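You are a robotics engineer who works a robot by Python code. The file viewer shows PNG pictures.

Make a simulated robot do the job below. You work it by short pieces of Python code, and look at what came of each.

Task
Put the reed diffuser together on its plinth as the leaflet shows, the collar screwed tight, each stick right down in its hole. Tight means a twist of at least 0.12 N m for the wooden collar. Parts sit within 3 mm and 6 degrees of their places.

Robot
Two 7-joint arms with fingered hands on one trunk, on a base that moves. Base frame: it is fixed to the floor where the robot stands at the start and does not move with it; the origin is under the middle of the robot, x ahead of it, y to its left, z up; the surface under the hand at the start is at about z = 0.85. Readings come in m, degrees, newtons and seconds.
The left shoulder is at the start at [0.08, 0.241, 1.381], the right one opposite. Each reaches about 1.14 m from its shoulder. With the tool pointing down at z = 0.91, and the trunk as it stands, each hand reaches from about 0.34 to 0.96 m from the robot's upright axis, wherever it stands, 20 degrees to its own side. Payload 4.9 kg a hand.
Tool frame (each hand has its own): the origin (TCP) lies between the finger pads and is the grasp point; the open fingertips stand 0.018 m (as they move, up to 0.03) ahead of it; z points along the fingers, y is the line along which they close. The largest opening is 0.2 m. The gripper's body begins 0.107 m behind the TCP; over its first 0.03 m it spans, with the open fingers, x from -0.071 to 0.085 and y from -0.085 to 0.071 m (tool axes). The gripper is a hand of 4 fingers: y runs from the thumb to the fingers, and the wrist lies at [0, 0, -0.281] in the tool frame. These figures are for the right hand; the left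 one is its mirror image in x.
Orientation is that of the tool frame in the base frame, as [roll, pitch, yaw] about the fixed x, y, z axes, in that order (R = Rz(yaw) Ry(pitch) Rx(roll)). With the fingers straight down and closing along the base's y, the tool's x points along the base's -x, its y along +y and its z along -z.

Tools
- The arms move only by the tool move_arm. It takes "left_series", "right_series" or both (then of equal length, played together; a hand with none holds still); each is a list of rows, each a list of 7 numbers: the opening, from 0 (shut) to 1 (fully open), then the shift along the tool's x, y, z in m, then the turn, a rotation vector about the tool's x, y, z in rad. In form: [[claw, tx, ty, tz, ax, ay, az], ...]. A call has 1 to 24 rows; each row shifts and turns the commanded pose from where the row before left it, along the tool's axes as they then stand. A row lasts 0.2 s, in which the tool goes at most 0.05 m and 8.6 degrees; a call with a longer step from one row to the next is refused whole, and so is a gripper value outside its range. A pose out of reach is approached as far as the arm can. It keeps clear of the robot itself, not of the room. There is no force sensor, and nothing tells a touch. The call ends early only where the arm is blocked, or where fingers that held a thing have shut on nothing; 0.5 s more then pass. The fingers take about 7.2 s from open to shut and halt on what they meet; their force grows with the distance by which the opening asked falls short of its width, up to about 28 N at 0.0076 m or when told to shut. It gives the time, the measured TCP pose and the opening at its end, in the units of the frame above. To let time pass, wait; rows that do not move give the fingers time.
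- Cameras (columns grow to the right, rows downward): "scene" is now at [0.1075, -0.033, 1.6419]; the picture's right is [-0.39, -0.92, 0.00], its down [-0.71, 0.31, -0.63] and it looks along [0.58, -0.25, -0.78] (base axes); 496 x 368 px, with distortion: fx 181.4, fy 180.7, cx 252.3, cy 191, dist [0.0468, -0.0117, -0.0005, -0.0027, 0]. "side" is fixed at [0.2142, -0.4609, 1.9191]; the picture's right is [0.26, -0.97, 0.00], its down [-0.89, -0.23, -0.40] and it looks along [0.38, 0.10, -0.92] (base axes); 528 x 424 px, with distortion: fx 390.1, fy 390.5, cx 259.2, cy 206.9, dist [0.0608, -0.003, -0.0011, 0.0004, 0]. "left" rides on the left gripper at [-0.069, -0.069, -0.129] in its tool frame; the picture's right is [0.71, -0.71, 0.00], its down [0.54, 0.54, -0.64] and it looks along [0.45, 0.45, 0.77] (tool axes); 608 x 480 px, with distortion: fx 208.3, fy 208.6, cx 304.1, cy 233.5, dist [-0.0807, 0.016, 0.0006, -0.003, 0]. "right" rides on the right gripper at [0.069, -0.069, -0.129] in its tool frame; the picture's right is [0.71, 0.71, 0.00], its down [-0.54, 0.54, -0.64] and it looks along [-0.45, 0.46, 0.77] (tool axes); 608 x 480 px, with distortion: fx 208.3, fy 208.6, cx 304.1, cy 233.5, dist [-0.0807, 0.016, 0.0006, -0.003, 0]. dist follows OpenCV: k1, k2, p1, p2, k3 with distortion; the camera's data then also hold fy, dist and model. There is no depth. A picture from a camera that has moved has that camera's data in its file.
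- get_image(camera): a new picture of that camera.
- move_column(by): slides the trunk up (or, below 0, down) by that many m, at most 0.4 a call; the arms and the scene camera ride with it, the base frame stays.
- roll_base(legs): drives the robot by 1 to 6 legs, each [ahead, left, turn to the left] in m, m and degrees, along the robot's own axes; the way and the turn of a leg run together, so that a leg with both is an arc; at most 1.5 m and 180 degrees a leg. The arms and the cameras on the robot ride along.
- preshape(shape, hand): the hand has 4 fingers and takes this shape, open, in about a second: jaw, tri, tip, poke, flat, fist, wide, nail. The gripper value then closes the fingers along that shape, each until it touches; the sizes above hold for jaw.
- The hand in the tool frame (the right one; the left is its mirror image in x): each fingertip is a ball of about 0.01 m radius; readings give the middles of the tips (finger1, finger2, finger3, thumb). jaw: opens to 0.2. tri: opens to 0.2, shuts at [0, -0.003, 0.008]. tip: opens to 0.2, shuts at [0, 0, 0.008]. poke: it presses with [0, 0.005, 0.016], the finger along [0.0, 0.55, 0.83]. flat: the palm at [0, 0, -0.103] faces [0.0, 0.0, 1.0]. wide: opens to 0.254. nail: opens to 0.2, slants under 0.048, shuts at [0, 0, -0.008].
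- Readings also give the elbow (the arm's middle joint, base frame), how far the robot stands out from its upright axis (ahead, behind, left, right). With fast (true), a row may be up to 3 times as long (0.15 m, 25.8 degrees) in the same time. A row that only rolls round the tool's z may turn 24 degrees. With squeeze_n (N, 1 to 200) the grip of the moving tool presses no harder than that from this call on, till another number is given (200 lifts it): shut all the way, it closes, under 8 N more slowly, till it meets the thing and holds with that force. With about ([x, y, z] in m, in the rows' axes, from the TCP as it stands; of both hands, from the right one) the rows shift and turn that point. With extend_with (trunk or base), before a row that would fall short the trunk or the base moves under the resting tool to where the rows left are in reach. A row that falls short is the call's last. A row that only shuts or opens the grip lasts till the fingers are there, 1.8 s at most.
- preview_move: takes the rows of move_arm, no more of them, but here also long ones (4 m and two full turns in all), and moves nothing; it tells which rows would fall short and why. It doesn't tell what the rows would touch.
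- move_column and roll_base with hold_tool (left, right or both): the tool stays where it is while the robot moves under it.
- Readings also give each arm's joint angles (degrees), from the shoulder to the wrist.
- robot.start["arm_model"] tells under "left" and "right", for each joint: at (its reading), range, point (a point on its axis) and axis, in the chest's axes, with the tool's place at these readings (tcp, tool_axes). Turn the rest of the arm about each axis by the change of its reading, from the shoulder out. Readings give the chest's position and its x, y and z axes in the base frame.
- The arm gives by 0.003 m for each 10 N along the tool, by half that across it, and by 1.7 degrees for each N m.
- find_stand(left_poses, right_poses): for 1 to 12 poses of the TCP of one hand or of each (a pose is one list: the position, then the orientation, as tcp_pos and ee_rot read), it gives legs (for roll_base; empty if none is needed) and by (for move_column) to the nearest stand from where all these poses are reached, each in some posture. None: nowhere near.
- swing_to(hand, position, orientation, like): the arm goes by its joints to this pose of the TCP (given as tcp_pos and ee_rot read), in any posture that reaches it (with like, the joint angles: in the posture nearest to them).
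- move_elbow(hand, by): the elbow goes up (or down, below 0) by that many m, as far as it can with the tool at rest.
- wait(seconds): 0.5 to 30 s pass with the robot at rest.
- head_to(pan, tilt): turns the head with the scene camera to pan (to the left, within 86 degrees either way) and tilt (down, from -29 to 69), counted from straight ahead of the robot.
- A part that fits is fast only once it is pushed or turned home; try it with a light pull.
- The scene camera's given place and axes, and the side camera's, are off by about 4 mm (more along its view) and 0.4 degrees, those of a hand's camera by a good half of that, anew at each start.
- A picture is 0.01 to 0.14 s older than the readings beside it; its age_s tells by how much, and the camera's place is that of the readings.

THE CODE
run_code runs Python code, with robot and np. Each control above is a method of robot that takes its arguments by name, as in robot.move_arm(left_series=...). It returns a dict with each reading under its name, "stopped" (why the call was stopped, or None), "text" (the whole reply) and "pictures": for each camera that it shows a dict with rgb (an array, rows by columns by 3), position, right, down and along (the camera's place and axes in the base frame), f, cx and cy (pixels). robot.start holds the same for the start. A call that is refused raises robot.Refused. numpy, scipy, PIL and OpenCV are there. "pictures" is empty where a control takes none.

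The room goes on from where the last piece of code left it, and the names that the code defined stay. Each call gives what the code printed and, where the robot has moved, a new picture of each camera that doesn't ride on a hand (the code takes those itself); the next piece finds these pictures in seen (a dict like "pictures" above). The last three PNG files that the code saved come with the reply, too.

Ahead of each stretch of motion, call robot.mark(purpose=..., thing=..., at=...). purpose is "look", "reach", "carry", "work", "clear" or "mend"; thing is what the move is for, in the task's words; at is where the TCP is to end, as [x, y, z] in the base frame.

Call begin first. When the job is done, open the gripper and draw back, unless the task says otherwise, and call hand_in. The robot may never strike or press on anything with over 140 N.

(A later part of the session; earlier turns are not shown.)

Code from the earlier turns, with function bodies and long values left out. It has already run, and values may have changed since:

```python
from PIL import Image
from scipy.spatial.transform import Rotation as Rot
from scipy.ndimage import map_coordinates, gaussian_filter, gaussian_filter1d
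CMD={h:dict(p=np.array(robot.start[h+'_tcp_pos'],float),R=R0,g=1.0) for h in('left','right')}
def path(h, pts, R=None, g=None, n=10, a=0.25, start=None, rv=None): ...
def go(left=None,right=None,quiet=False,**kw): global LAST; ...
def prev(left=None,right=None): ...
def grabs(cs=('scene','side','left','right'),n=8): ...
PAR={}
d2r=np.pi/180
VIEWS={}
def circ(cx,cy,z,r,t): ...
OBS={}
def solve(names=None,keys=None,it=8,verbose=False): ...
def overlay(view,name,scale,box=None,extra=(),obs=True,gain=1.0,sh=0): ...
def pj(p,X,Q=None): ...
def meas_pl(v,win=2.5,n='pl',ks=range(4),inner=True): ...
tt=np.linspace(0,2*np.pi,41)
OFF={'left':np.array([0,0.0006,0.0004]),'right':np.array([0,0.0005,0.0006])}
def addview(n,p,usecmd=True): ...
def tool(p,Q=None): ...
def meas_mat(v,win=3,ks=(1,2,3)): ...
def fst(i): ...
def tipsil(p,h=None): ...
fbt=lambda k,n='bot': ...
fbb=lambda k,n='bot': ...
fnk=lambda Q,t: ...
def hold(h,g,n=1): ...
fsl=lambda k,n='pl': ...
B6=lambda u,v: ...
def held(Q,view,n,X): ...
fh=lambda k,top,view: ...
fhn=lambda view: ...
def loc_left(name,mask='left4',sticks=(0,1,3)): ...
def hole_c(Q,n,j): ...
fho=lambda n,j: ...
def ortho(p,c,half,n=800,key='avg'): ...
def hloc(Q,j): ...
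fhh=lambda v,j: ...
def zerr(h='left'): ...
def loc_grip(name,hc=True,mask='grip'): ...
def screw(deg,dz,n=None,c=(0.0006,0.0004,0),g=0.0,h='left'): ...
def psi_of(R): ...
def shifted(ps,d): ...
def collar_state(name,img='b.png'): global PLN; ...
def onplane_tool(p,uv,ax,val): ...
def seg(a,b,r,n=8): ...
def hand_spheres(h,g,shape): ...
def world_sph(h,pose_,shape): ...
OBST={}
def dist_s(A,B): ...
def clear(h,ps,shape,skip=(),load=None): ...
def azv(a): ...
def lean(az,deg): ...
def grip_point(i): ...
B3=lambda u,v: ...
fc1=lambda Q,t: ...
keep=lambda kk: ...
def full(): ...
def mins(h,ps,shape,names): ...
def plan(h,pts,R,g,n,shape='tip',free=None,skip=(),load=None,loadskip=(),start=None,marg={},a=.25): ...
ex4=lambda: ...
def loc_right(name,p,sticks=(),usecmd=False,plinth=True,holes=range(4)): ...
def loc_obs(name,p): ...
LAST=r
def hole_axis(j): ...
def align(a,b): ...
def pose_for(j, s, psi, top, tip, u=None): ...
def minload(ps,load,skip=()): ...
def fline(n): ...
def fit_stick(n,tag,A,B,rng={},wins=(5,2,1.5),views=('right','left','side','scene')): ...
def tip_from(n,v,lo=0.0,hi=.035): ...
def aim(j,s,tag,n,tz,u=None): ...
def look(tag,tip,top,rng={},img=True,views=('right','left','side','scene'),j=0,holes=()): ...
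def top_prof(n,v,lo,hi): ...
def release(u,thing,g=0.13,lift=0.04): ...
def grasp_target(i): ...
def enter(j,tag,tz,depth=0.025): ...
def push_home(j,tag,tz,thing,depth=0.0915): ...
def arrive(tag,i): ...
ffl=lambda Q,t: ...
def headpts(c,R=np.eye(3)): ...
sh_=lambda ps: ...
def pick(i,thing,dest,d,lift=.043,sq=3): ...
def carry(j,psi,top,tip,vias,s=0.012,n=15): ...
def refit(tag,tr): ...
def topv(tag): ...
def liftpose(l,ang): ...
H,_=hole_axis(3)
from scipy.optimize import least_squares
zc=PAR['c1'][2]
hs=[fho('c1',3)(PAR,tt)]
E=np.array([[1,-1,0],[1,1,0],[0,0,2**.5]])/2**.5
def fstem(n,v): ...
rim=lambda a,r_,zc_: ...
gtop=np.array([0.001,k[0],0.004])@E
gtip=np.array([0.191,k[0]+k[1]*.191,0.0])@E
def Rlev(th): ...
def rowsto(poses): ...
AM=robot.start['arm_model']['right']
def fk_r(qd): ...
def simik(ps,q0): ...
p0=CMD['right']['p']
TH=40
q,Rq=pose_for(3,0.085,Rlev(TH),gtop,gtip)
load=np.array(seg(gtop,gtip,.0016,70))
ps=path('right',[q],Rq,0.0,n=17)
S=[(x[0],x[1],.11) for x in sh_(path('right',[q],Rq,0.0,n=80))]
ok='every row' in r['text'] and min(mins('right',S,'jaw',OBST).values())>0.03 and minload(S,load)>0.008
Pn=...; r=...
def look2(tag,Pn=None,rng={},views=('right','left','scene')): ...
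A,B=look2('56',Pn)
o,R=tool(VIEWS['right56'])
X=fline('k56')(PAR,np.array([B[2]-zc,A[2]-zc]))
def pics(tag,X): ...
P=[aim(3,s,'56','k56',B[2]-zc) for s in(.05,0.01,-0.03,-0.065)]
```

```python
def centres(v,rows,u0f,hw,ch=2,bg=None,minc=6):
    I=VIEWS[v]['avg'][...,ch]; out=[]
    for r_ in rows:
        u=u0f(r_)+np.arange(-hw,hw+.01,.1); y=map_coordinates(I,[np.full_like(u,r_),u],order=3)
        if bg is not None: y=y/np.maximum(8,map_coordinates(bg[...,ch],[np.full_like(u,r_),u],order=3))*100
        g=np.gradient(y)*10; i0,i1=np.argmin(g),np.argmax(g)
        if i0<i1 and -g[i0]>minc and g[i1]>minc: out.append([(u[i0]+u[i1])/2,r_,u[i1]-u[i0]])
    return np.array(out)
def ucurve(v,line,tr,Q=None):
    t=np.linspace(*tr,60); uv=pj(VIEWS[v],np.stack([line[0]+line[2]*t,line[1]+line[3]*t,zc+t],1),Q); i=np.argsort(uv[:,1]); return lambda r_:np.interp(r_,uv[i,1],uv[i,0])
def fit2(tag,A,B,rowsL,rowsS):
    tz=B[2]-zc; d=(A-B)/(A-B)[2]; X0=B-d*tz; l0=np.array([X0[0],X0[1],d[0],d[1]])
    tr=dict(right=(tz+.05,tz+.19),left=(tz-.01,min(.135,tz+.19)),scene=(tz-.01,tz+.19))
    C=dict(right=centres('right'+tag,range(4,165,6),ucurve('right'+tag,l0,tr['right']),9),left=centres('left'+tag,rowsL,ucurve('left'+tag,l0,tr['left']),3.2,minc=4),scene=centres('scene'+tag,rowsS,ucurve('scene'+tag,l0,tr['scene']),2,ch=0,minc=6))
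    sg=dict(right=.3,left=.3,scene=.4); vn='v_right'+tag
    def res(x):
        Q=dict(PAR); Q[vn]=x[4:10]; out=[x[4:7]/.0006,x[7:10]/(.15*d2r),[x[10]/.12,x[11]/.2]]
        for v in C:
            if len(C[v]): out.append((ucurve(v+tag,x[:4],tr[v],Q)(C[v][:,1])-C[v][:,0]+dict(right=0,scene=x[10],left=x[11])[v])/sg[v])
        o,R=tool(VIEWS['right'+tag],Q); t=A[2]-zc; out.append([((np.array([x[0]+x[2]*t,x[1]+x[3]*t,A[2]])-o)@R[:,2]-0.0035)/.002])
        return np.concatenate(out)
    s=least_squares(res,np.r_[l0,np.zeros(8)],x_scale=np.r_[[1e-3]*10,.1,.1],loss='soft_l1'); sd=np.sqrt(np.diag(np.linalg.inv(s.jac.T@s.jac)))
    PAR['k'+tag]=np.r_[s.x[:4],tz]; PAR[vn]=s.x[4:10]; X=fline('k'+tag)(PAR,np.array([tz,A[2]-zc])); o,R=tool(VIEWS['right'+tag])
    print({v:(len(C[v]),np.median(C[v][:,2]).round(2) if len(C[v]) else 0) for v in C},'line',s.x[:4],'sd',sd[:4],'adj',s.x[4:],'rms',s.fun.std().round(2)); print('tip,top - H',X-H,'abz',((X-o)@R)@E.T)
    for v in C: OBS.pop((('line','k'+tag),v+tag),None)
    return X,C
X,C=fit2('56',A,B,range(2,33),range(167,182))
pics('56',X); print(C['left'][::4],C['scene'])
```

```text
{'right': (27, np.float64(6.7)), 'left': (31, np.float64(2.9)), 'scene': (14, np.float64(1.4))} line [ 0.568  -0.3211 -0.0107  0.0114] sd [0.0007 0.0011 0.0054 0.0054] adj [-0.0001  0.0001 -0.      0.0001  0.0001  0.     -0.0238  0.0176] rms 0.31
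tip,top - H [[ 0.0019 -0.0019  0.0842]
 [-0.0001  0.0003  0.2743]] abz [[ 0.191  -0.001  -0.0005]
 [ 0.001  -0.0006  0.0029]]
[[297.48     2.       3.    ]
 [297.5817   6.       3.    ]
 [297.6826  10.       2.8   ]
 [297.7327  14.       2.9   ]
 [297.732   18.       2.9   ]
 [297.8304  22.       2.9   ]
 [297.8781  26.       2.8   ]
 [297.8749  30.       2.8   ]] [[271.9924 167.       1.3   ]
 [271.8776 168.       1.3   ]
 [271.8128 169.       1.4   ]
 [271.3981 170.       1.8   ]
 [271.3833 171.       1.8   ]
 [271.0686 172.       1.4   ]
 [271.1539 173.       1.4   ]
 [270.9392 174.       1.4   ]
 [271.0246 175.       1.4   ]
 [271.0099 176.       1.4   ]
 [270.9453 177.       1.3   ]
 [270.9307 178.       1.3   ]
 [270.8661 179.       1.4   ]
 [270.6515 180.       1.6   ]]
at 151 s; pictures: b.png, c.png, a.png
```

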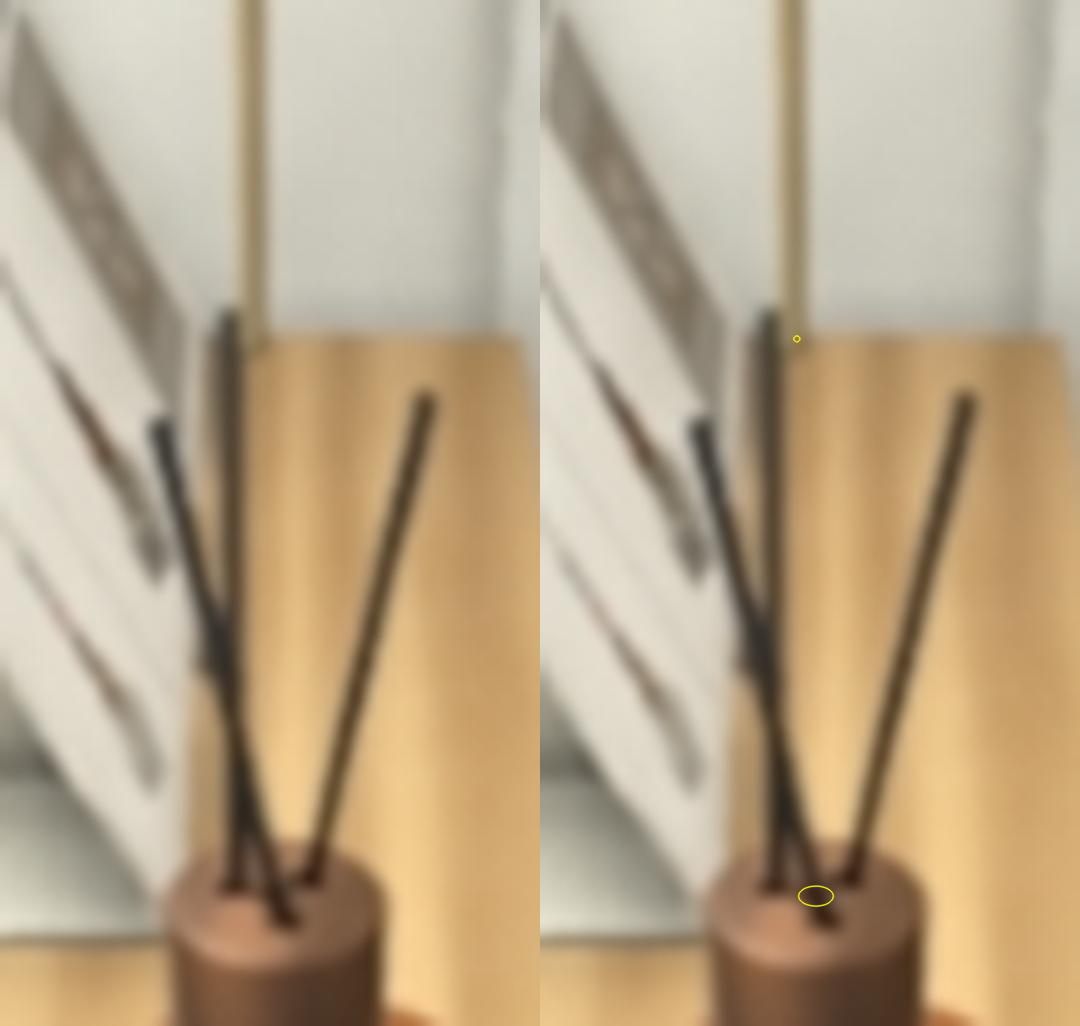

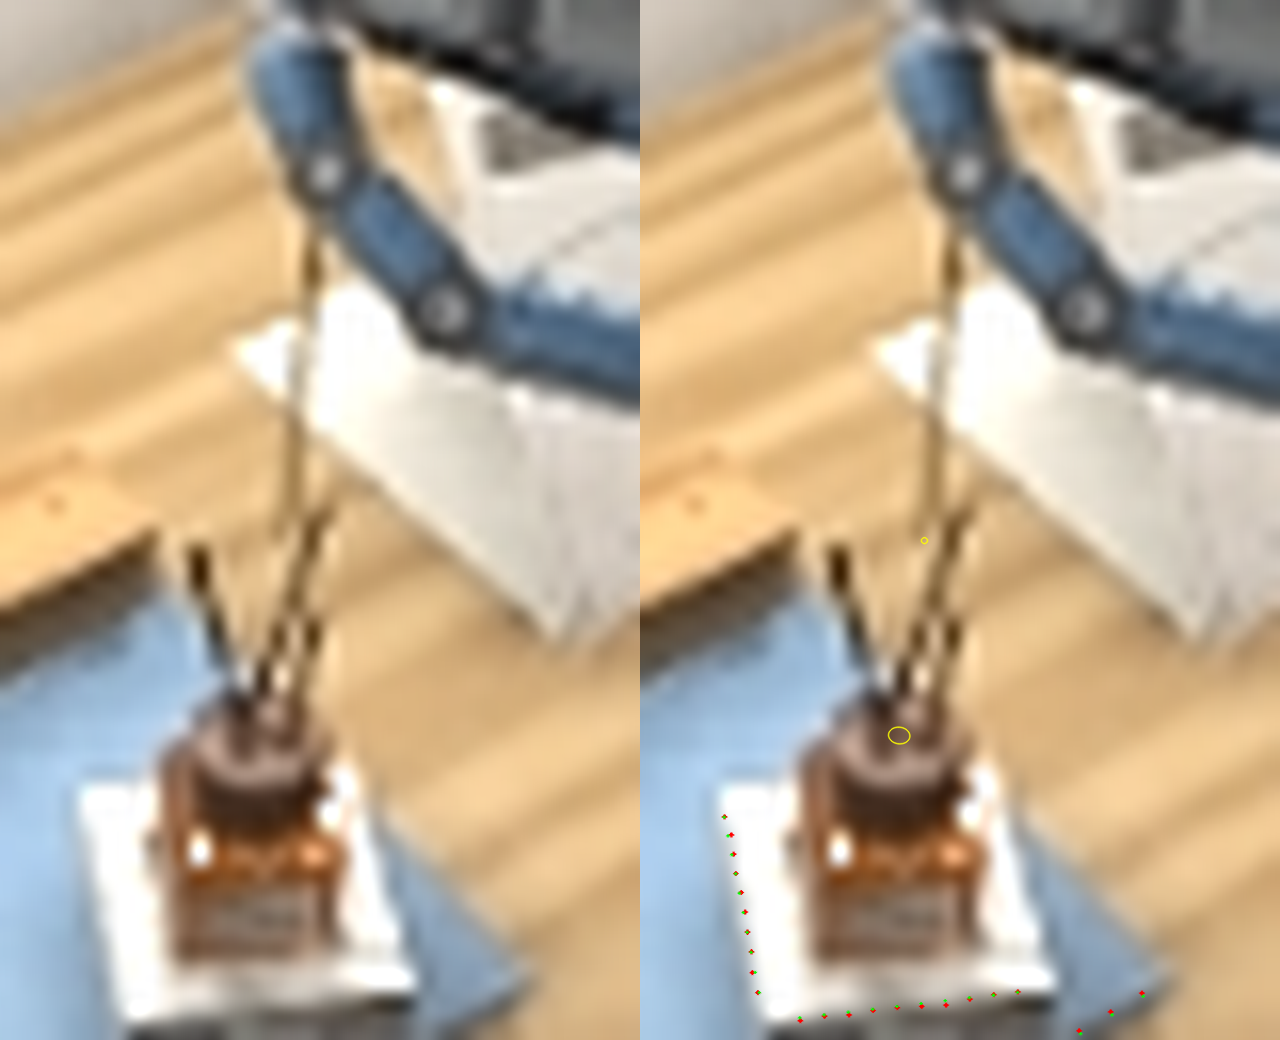

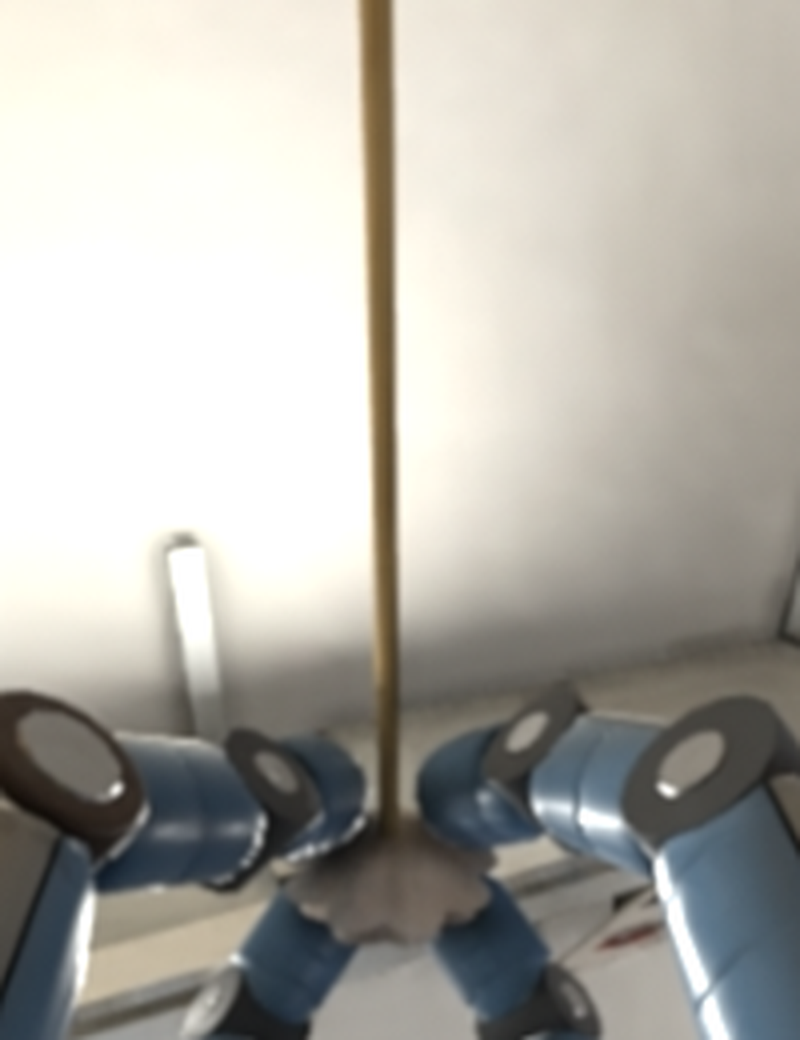

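```python
gtop=np.array([0.001,-0.0006,0.0029])@E; gtip=np.array([0.1925,-0.001,-0.0005])@E
q,Rq=aim(3,0.014,'56','k56',0.0842-0.0015)
ps=path('right',[q+[0,0,.035],q],Rq,0.0,n=8); r=prev(right=ps)
if 'every row' in r['text']:
    robot.mark(purpose="carry",thing="flower stick",at=list(map(float,q+OFF['right']-[0,0,.077])))
    r=go(right=ps)
    A,B=look2('57'); X,C=fit2('57',A,B,range(2,33),range(176,181)); pics('57',X)
```

```text
every row is in reach
right fingertips at the last pose, as now bent (base frame): [[0.558, -0.304, 1.161], [0.557, -0.303, 1.19], [0.577, -0.328, 1.191], [0.576, -0.326, 1.161]]
t 153.2 stopped None
right pos [0.5629, -0.3195, 1.1755] rot [88.8, 44.9, 129.2] gap 0.028 | err mm [1.  2.6 2.3] deg [-0.11  0.31  0.06]
  joints [94.3, -1.6, -49.1, 132.5, 86.8, -86.7, -93.6] elbow [0.1087, -0.2564, 0.9284] tips [[0.0197, -0.0003, 0.007], [-0.0001, 0.0217, 0.0065], [-0.0228, 0.0001, 0.0073], [-0.0003, -0.021, 0.0073]]
tool-cmd [0.0003 0.003  0.0022] pred [-0.0003  0.0005  0.2066] [-0.0004  0.0003  0.015 ]
{'right': (27, np.float64(6.7)), 'left': (31, np.float64(2.8)), 'scene': (1, np.float64(1.6))} line [ 0.5658 -0.3165 -0.0127 -0.0142] sd [0.0008 0.0011 0.0068 0.0064] adj [-0.0001 -0.0002 -0.     -0.0002 -0.0001 -0.      0.0348 -0.012 ] rms 0.39
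tip,top - H [[ 0.0004  0.0016  0.015 ]
 [-0.002  -0.0012  0.2066]] abz [[ 0.1925 -0.0004  0.0011]
 [ 0.001  -0.0007  0.0007]]
at 153 s; pictures: scene, side, b.png, c.png, a.png
```

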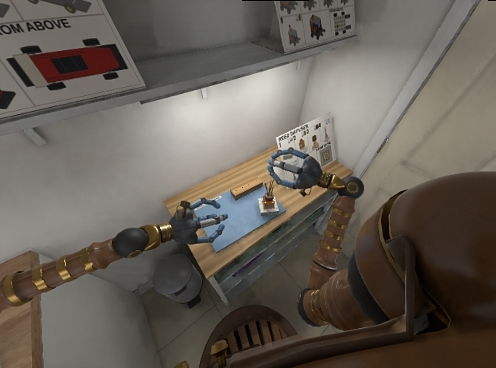

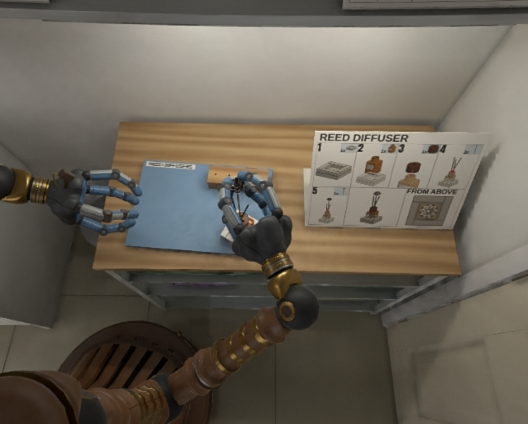

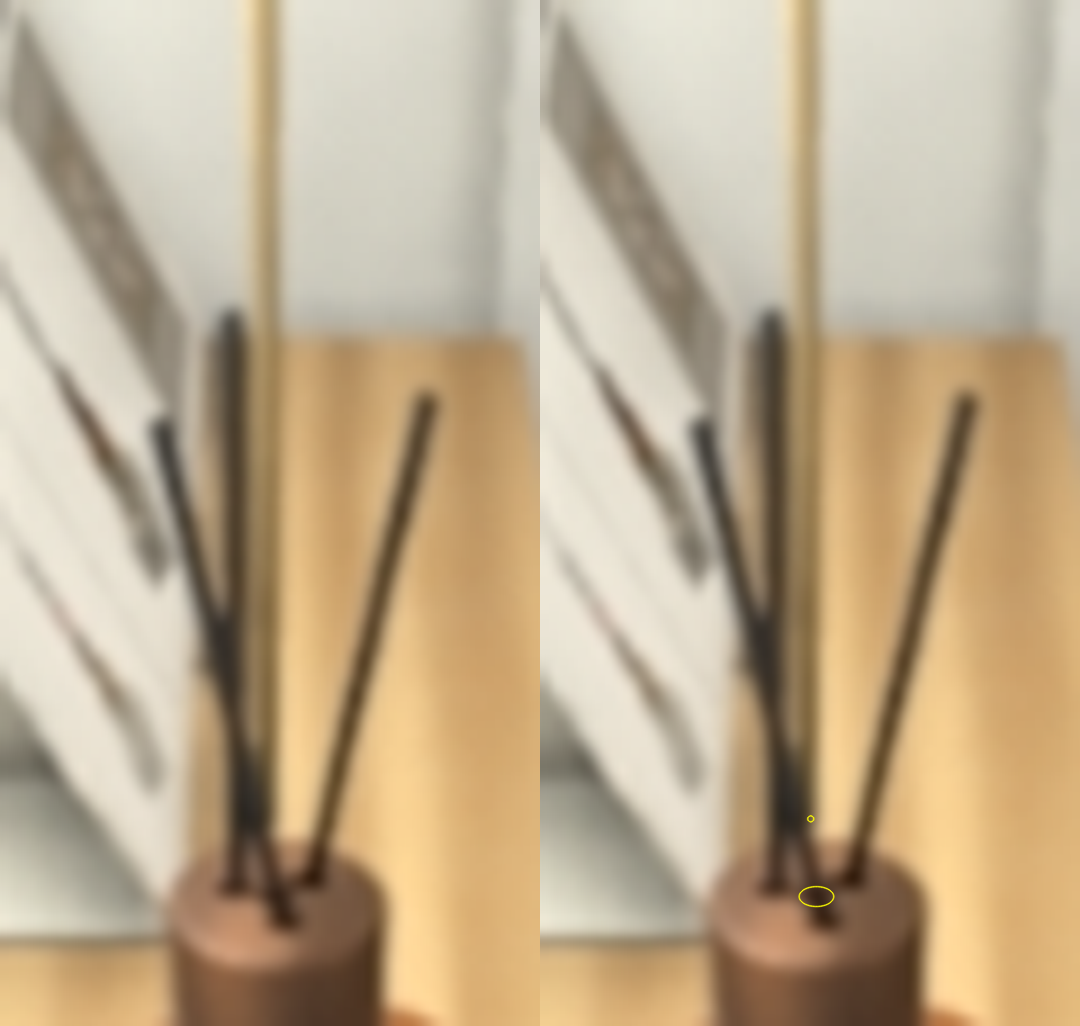

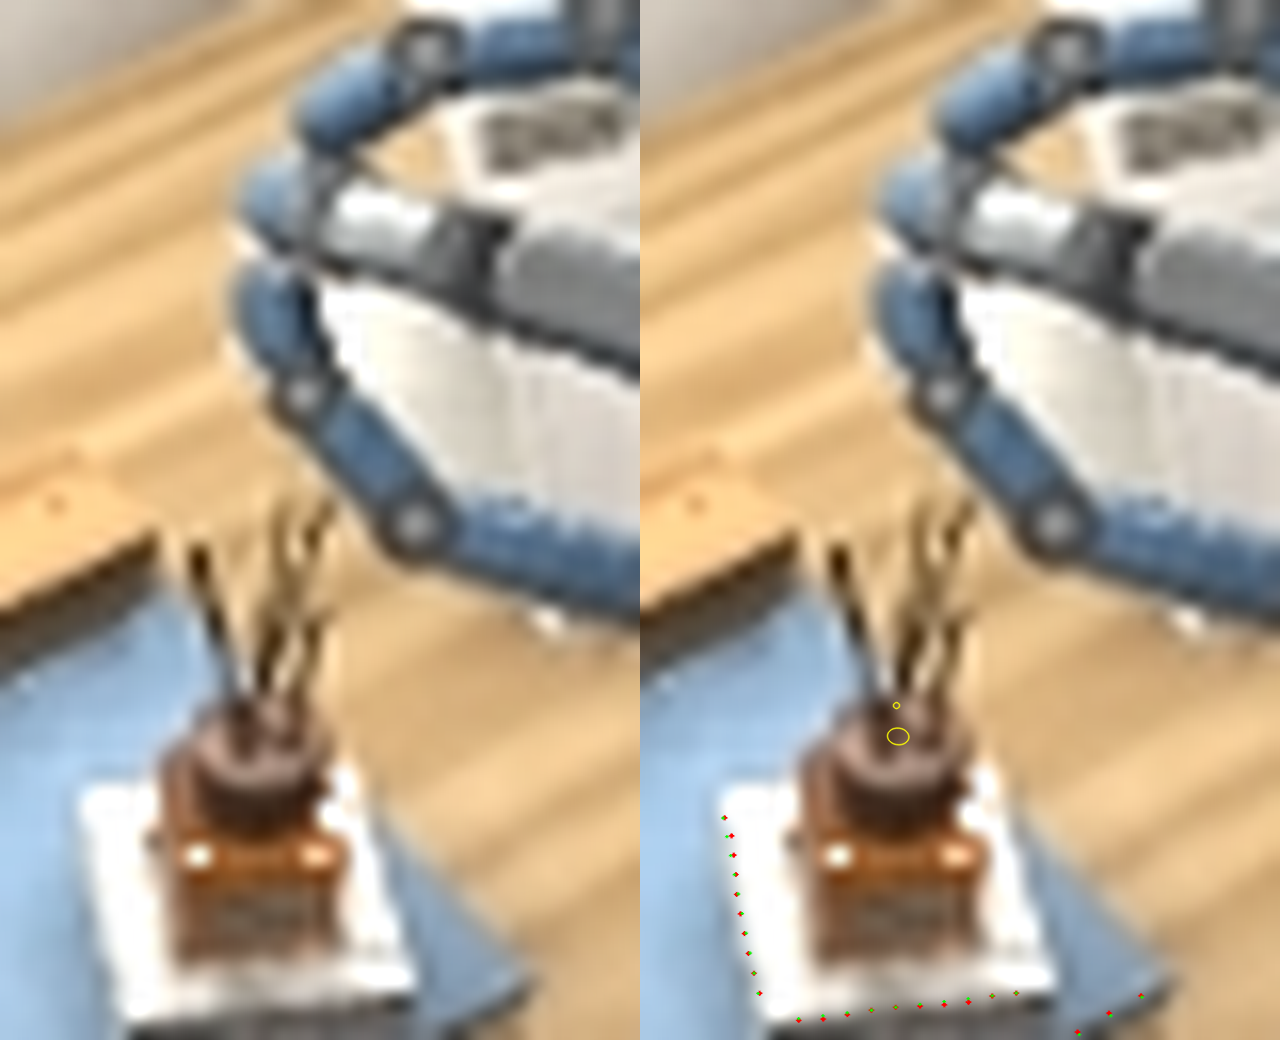

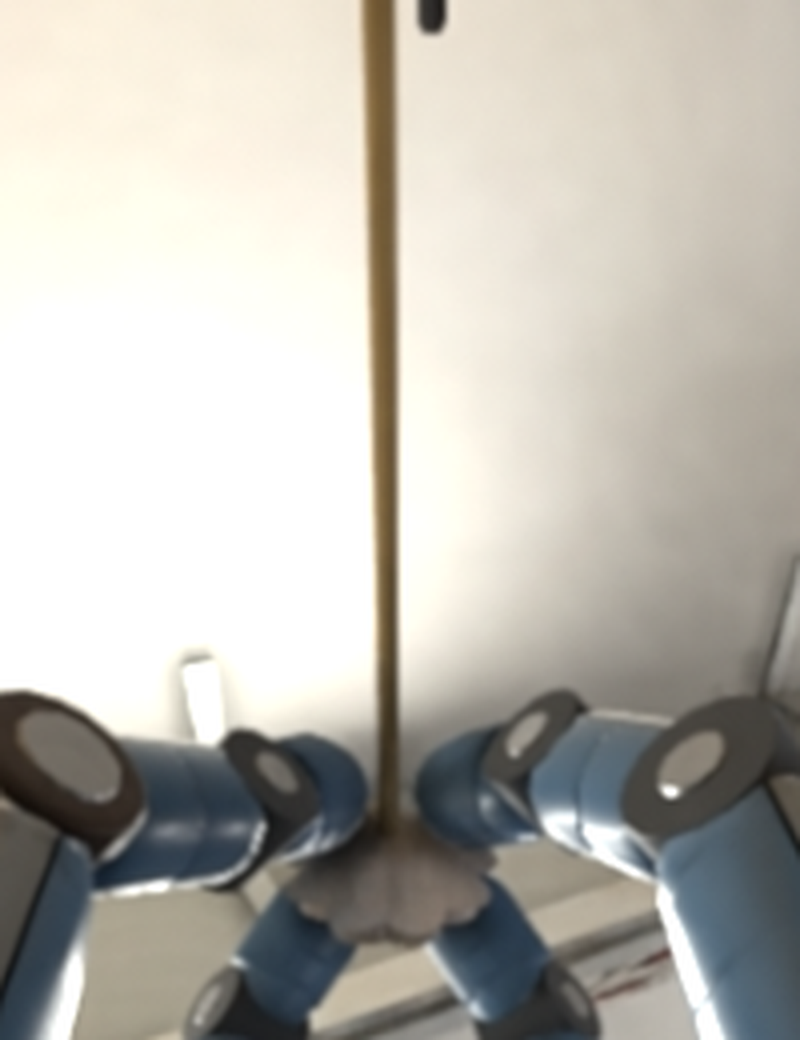

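```python
def aligned(vb,v,box):
    a=VIEWS[v]['avg']; b=VIEWS[vb]['avg']; x0,y0,x1,y1=box; yy,xx=np.mgrid[y0:y1,x0:x1]
    def f(s): return (np.log(8+map_coordinates(b.mean(2),[yy+s[1],xx+s[0]],order=3))-np.log(8+a[y0:y1,x0:x1].mean(2))+s[2]).ravel()
    s=least_squares(f,[0.01,0.01,0],loss='soft_l1',f_scale=.03,diff_step=1e-2).x; print(vb,v,s)
    from scipy.ndimage import shift
    return np.stack([shift(b[...,c],(-s[1],-s[0]),order=3,mode='nearest') for c in range(3)],2)*np.exp(s[2])
def ratio_view(v,bg):
    q=dict(VIEWS[v]); q['avg']=np.clip(160*(VIEWS[v]['avg']+10)/(bg+10),0,255); return q
Xl=fline('k57')(PAR,np.linspace(.015,.13,12)); dots=[x[None] for x in Xl]
bgL=aligned('left55','left57',(270,110,335,170)); bx=(281,0,321,110)
Image.fromarray(np.hstack([overlay(ratio_view('left57',bgL),None,10,bx,[],obs=False),overlay(ratio_view('left57',bgL),None,10,bx,dots+hs,obs=False)])).save('a.png')
bgS=aligned('scene55','scene57',(250,200,290,220)); bx=(256,172,286,204)
Image.fromarray(np.hstack([overlay(ratio_view('scene57',bgS),None,24,bx,[],obs=False),overlay(ratio_view('scene57',bgS),None,24,bx,dots+hs,obs=False)])).save('b.png')
bx=(222,180,258,226)
Image.fromarray(np.hstack([overlay('side57',None,20,bx,[],obs=False,gain=1.6),overlay('side57',None,20,bx,dots+hs,obs=False,gain=1.6)])).save('c.png')
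uc=ucurve('left57',PAR['k57'],(0,.135))
for ch in (0,2):
    c_=centres('left57',range(2,92,4),uc,3.5,ch=ch,bg=bgL,minc=3); print(np.c_[c_,c_[:,0]-uc(c_[:,1])].round(2).tolist())
```

```text
left55 left57 [-0.0557  0.1885  0.013 ]
scene55 scene57 [-0.0528  0.0641 -0.0122]
[[299.45, 2.0, 2.4, 0.3], [299.48, 6.0, 2.4, 0.3], [299.56, 10.0, 2.3, 0.35], [299.49, 14.0, 2.3, 0.25], [299.41, 18.0, 2.3, 0.15], [299.44, 22.0, 2.3, 0.15], [299.51, 26.0, 2.2, 0.2], [299.58, 30.0, 2.1, 0.25], [299.65, 34.0, 2.0, 0.3], [299.91, 46.0, 1.6, 0.5], [298.33, 50.0, 4.8, -1.1], [298.3, 54.0, 4.7, -1.15], [298.32, 58.0, 4.7, -1.15], [299.48, 62.0, 2.2, 0.0], [299.3, 66.0, 2.4, -0.2], [299.37, 70.0, 2.3, -0.15], [299.33, 74.0, 2.2, -0.2], [299.34, 78.0, 2.2, -0.2], [299.31, 82.0, 2.3, -0.25], [298.72, 86.0, 3.3, -0.85], [299.13, 90.0, 2.3, -0.45]]
[[299.15, 2.0, 2.8, 0.0], [299.23, 6.0, 2.9, 0.05], [299.31, 10.0, 2.6, 0.1], [299.24, 14.0, 2.8, 0.0], [299.16, 18.0, 2.8, -0.1], [299.19, 22.0, 2.8, -0.1], [299.31, 26.0, 2.6, 0.0], [299.23, 30.0, 2.8, -0.1], [299.4, 34.0, 2.5, 0.05], [299.91, 46.0, 1.6, 0.5], [299.88, 50.0, 1.5, 0.45], [299.9, 54.0, 1.5, 0.45], [298.27, 58.0, 4.6, -1.2], [299.58, 62.0, 2.0, 0.1], [299.4, 66.0, 2.2, -0.1], [299.42, 70.0, 2.2, -0.1], [299.38, 74.0, 2.1, -0.15], [299.39, 78.0, 2.1, -0.15], [299.31, 82.0, 2.3, -0.25], [298.82, 86.0, 3.1, -0.75], [299.23, 90.0, 2.3, -0.35]]
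at 153 s; pictures: a.png, b.png, c.png
```

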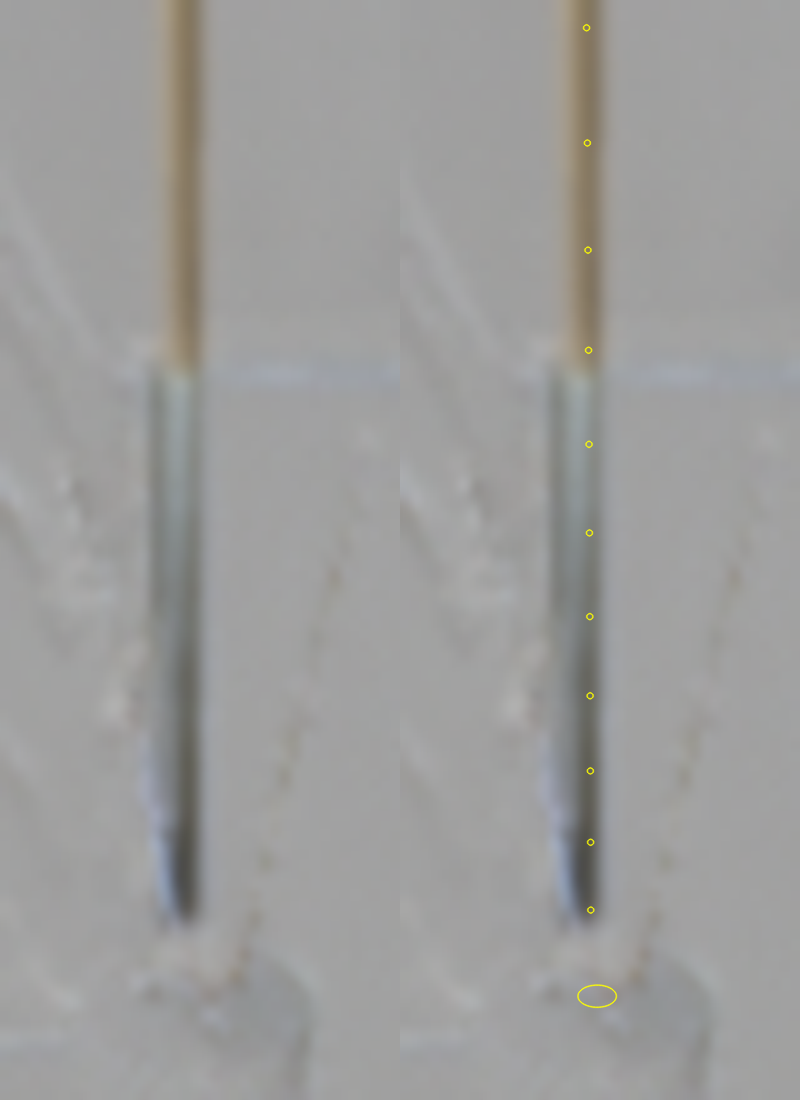

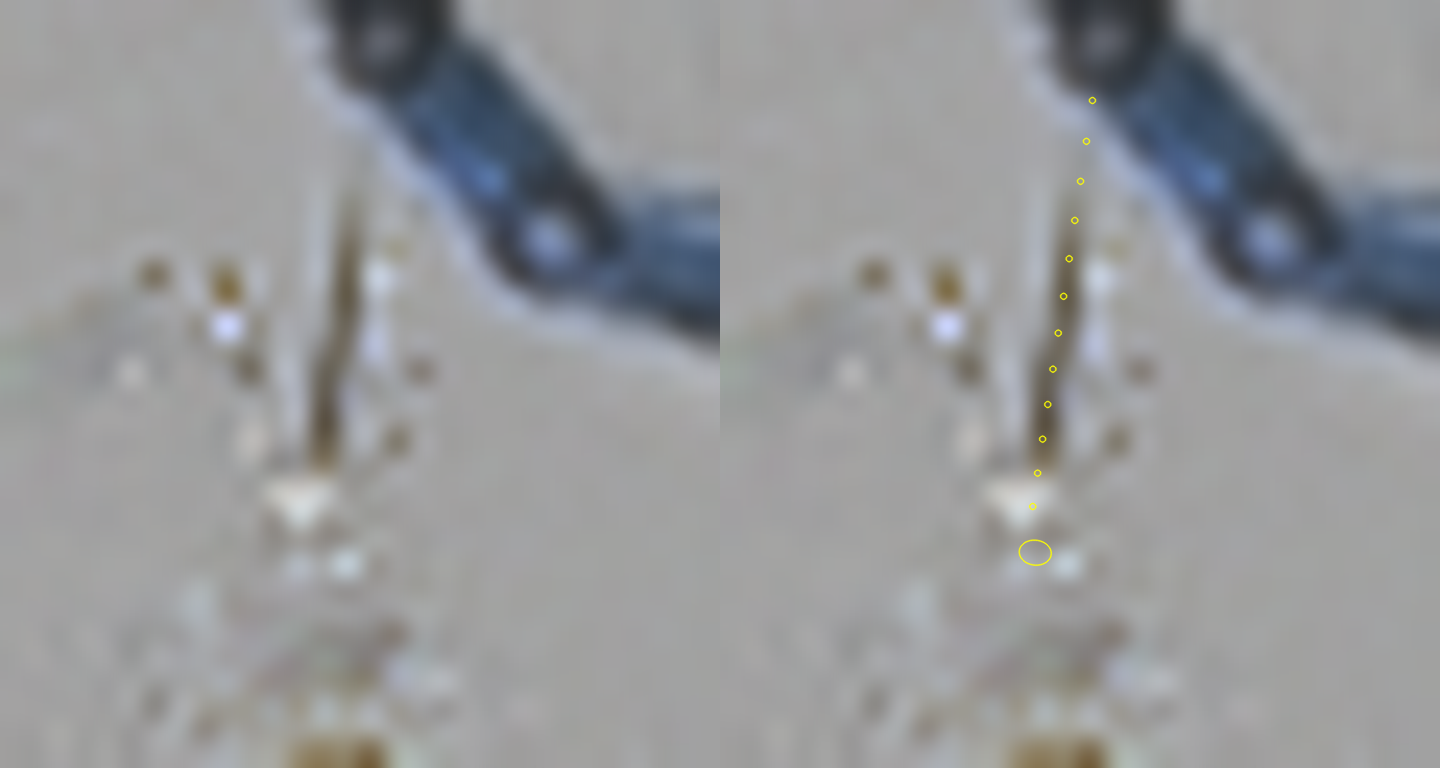

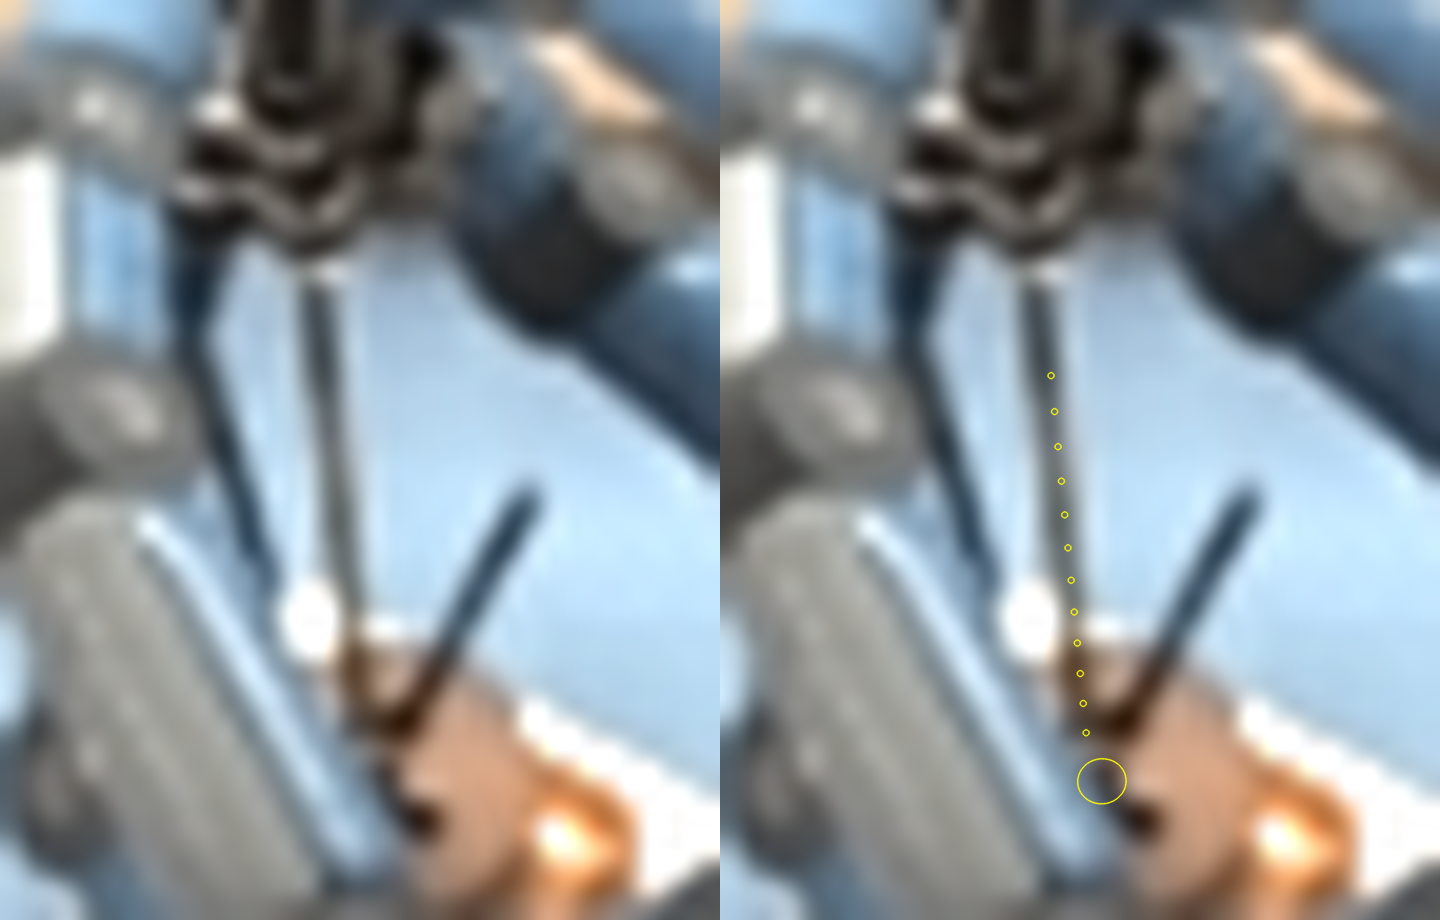

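```python
def fit3(tag,C,tz,tA,tr):
    l0=PAR['k'+tag][:4]; sg=dict(right=.3,left=.3,scene=.5,side=.35); vn='v_right'+tag
    def res(x):
        Q=dict(PAR); Q[vn]=x[4:10]; out=[x[4:7]/.0006,x[7:10]/(.15*d2r),[x[10]/.12,x[11]/.2,x[12]/.15]]
        for v in C:
            if len(C[v]): out.append((ucurve(v+tag,x[:4],tr[v],Q)(C[v][:,1])-C[v][:,0]+dict(right=0,scene=x[10],left=x[11],side=x[12])[v])/sg[v])
        o,R=tool(VIEWS['right'+tag],Q); out.append([((np.array([x[0]+x[2]*tA,x[1]+x[3]*tA,zc+tA])-o)@R[:,2]-0.003)/.002])
        return np.concatenate(out)
    s=least_squares(res,np.r_[l0,np.zeros(9)],x_scale=np.r_[[1e-3]*10,.1,.1,.1],loss='soft_l1'); sd=np.sqrt(np.diag(np.linalg.inv(s.jac.T@s.jac)))
    PAR['k'+tag]=np.r_[s.x[:4],tz]; PAR[vn]=s.x[4:10]; X=fline('k'+tag)(PAR,np.array([tz,tA])); o,R=tool(VIEWS['right'+tag])
    print('line',s.x[:4],'sd',sd[:4],'adj',s.x[4:],'rms',s.fun.std().round(2)); print('tip,top - H',X-H,'abz',((X-o)@R)@E.T); return X
C['left']=centres('left57',list(range(2,33,2))+list(range(66,84)),uc,2.5,ch=2,bg=bgL,minc=3)
C['side']=centres('side57',range(195,209),ucurve('side57',PAR['k57'],(0,.2)),2,ch=2,minc=6)
C['scene']=centres('scene57',range(181,191),ucurve('scene57',PAR['k57'],(0,.2)),2,ch=2,bg=bgS,minc=6)
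print({v:len(C[v]) for v in C})
X=fit3('57',C,0.014,0.2066,dict(right=(.06,.205),left=(0,.135),scene=(0,.2),side=(0,.2)))
for n,rows in(('r0b',range(197,205)),('r1',range(205,211))):
    u_=ucurve('side57',PAR[n],(0,.085)); c_=centres('side57',rows,u_,2.2,ch=2); print(n,(c_[:,0]-u_(c_[:,1])).round(2))
overlay('right57','a.png',12,(280,0,330,40),[fline('r0b')(PAR,np.array([.07,.0815])),fline('k57')(PAR,np.array([.07,.1]))],gain=1.2)
uv=pj(VIEWS['left57'],H)[0]; overlay('left57','b.png',24,(uv[0]-18,uv[1]-20,uv[0]+18,uv[1]+15),[fho('c1',j_)(PAR,tt) for j_ in range(4)]+[circ(H[0],H[1],H[2]-.003,.0195,tt),X[:1]],gain=1.5)
```

```text
{'right': 27, 'left': 34, 'scene': 8, 'side': 14}
line [ 0.566  -0.3156 -0.0154 -0.0166] sd [0.0004 0.0006 0.002  0.0033] adj [-0.0004  0.0002 -0.      0.      0.      0.      0.032   0.0009 -0.06  ] rms 0.24
tip,top - H [[ 0.0006  0.0024  0.014 ]
 [-0.0024 -0.0008  0.2066]] abz [[ 0.1936 -0.0004  0.0018]
 [ 0.0009 -0.0007  0.0007]]
r0b [-1.1  -0.8  -0.35 -0.1  -0.15 -0.1  -0.05  0.05]
r1 [0.1  0.15 0.1  0.05 0.05 0.05]
at 153 s; pictures: a.png, b.png
```

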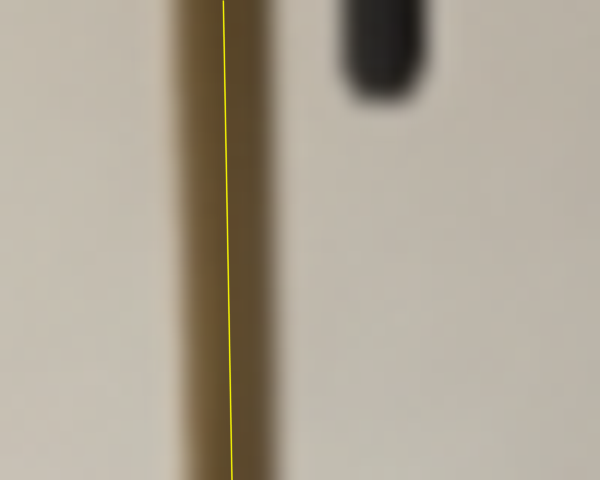

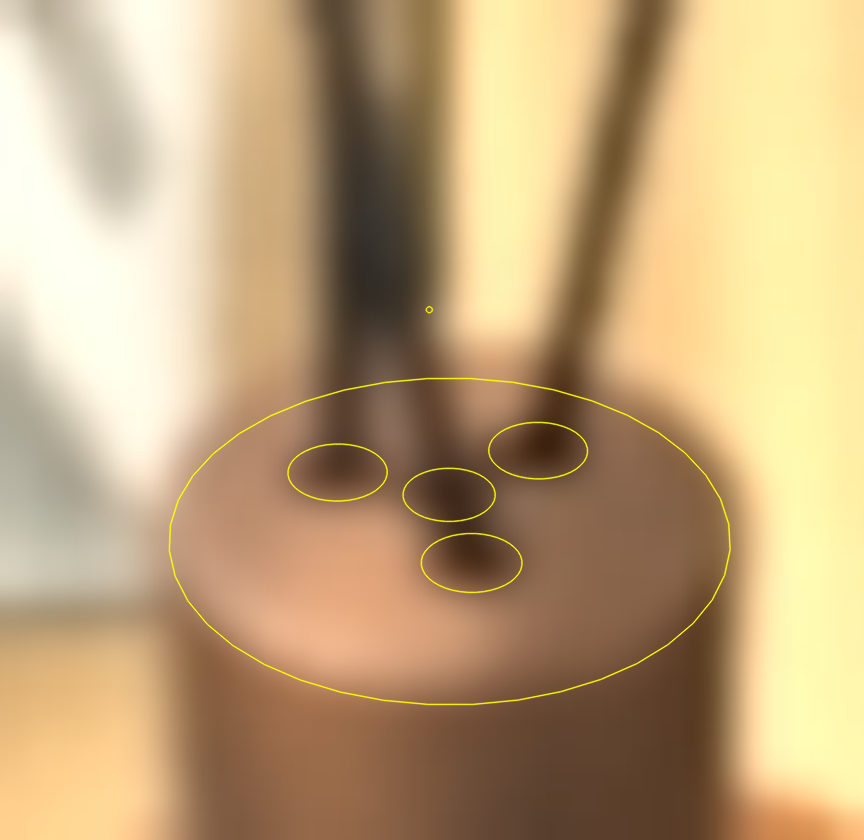

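```python
o,R=tool(VIEWS['right57']); gtip,gtop=(X-o)@R
p0=CMD['right']['p']; q=p0+np.array([-0.0006,-0.0024,-0.0105])
r=go(right=path('right',[q],None,0.0,n=3,a=0))
def look3(tag):
    global bgL,bgS
    A,B=look2(tag); tz=B[2]-zc; d=(A-B)/(A-B)[2]; X0=B-d*tz; PAR['k'+tag]=np.array([X0[0],X0[1],d[0],d[1],tz]); tr=dict(right=(tz+.045,tz+.19),left=(0,.135),scene=(0,.2),side=(0,.2))
    bgL=aligned('left55','left'+tag,(270,110,335,170)); bgS=aligned('scene55','scene'+tag,(250,200,290,220))
    r0=int(pj(VIEWS['side'+tag],A+azv(202)*.023)[0,1])+2
    for it in range(2):
        u=lambda v:ucurve(v+tag,PAR['k'+tag],tr[v])
        C=dict(right=centres('right'+tag,range(40,165,5),u('right'),8),left=centres('left'+tag,list(range(2,33,2))+list(range(62,84)),u('left'),3-it*.5,ch=2,bg=bgL,minc=3),side=centres('side'+tag,range(r0,209),u('side'),2,ch=2,minc=6))
        X=fit3(tag,C,tz,A[2]-zc,tr)
    print({v:len(C[v]) for v in C})
    dots=[x[None] for x in fline('k'+tag)(PAR,np.linspace(max(0,tz),.13,12))]; bx=(281,0,321,110)
    Image.fromarray(np.hstack([overlay('left'+tag,None,10,bx,[],obs=False,gain=1.4),overlay(ratio_view('left'+tag,bgL),None,10,bx,dots+hs,obs=False)])).save('a.png')
    bx=(222,180,258,226)
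    Image.fromarray(np.hstack([overlay('side'+tag,None,18,bx,[],obs=False,gain=1.6),overlay('side'+tag,None,18,bx,dots+hs,obs=False,gain=1.6)])).save('b.png')
    overlay('right'+tag,'c.png',4,(204,0,404,260),[],gain=1.3)
    return X
X=look3('58')
```

```text
t 154.1 stopped None
right pos [0.5613, -0.3206, 1.1649] rot [88.5, 44.9, 129.2] gap 0.028 | err mm [-0.   3.9  2.2] deg [0.02 0.15 0.27]
  joints [94.4, -2.7, -48.5, 131.6, 86.8, -87.7, -95.2] elbow [0.1098, -0.25, 0.9305] tips [[0.0197, -0.0003, 0.007], [-0.0001, 0.0217, 0.0065], [-0.0228, 0.0001, 0.0073], [-0.0003, -0.021, 0.0073]]
tool-cmd [0.     0.0042 0.0024] pred [-0.0029 -0.0022  0.1962] [0.0002 0.0012 0.0036]
left55 left58 [-0.089   0.1944  0.0108]
scene55 scene58 [-0.0464  0.0563 -0.0123]
line [ 0.5652 -0.3174 -0.0143 -0.0166] sd [0.0004 0.0006 0.0023 0.0037] adj [-0.0001 -0.0002 -0.     -0.0003 -0.0003 -0.     -0.      0.0069  0.0214] rms 0.43
tip,top - H [[-0.0001  0.0008  0.0036]
 [-0.0029 -0.0024  0.1962]] abz [[ 0.1936 -0.0004  0.0015]
 [ 0.0009 -0.0008  0.0007]]
line [ 0.5652 -0.3174 -0.0145 -0.0163] sd [0.0004 0.0006 0.0023 0.0037] adj [-0.     -0.0002 -0.     -0.0004 -0.0003 -0.      0.      0.0064  0.0227] rms 0.42
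tip,top - H [[-0.0001  0.0008  0.0036]
 [-0.0029 -0.0024  0.1962]] abz [[ 0.1936 -0.0004  0.0014]
 [ 0.0009 -0.0008  0.0007]]
{'right': 25, 'left': 38, 'side': 11}
at 154 s; pictures: scene, side, a.png, b.png, c.png
```

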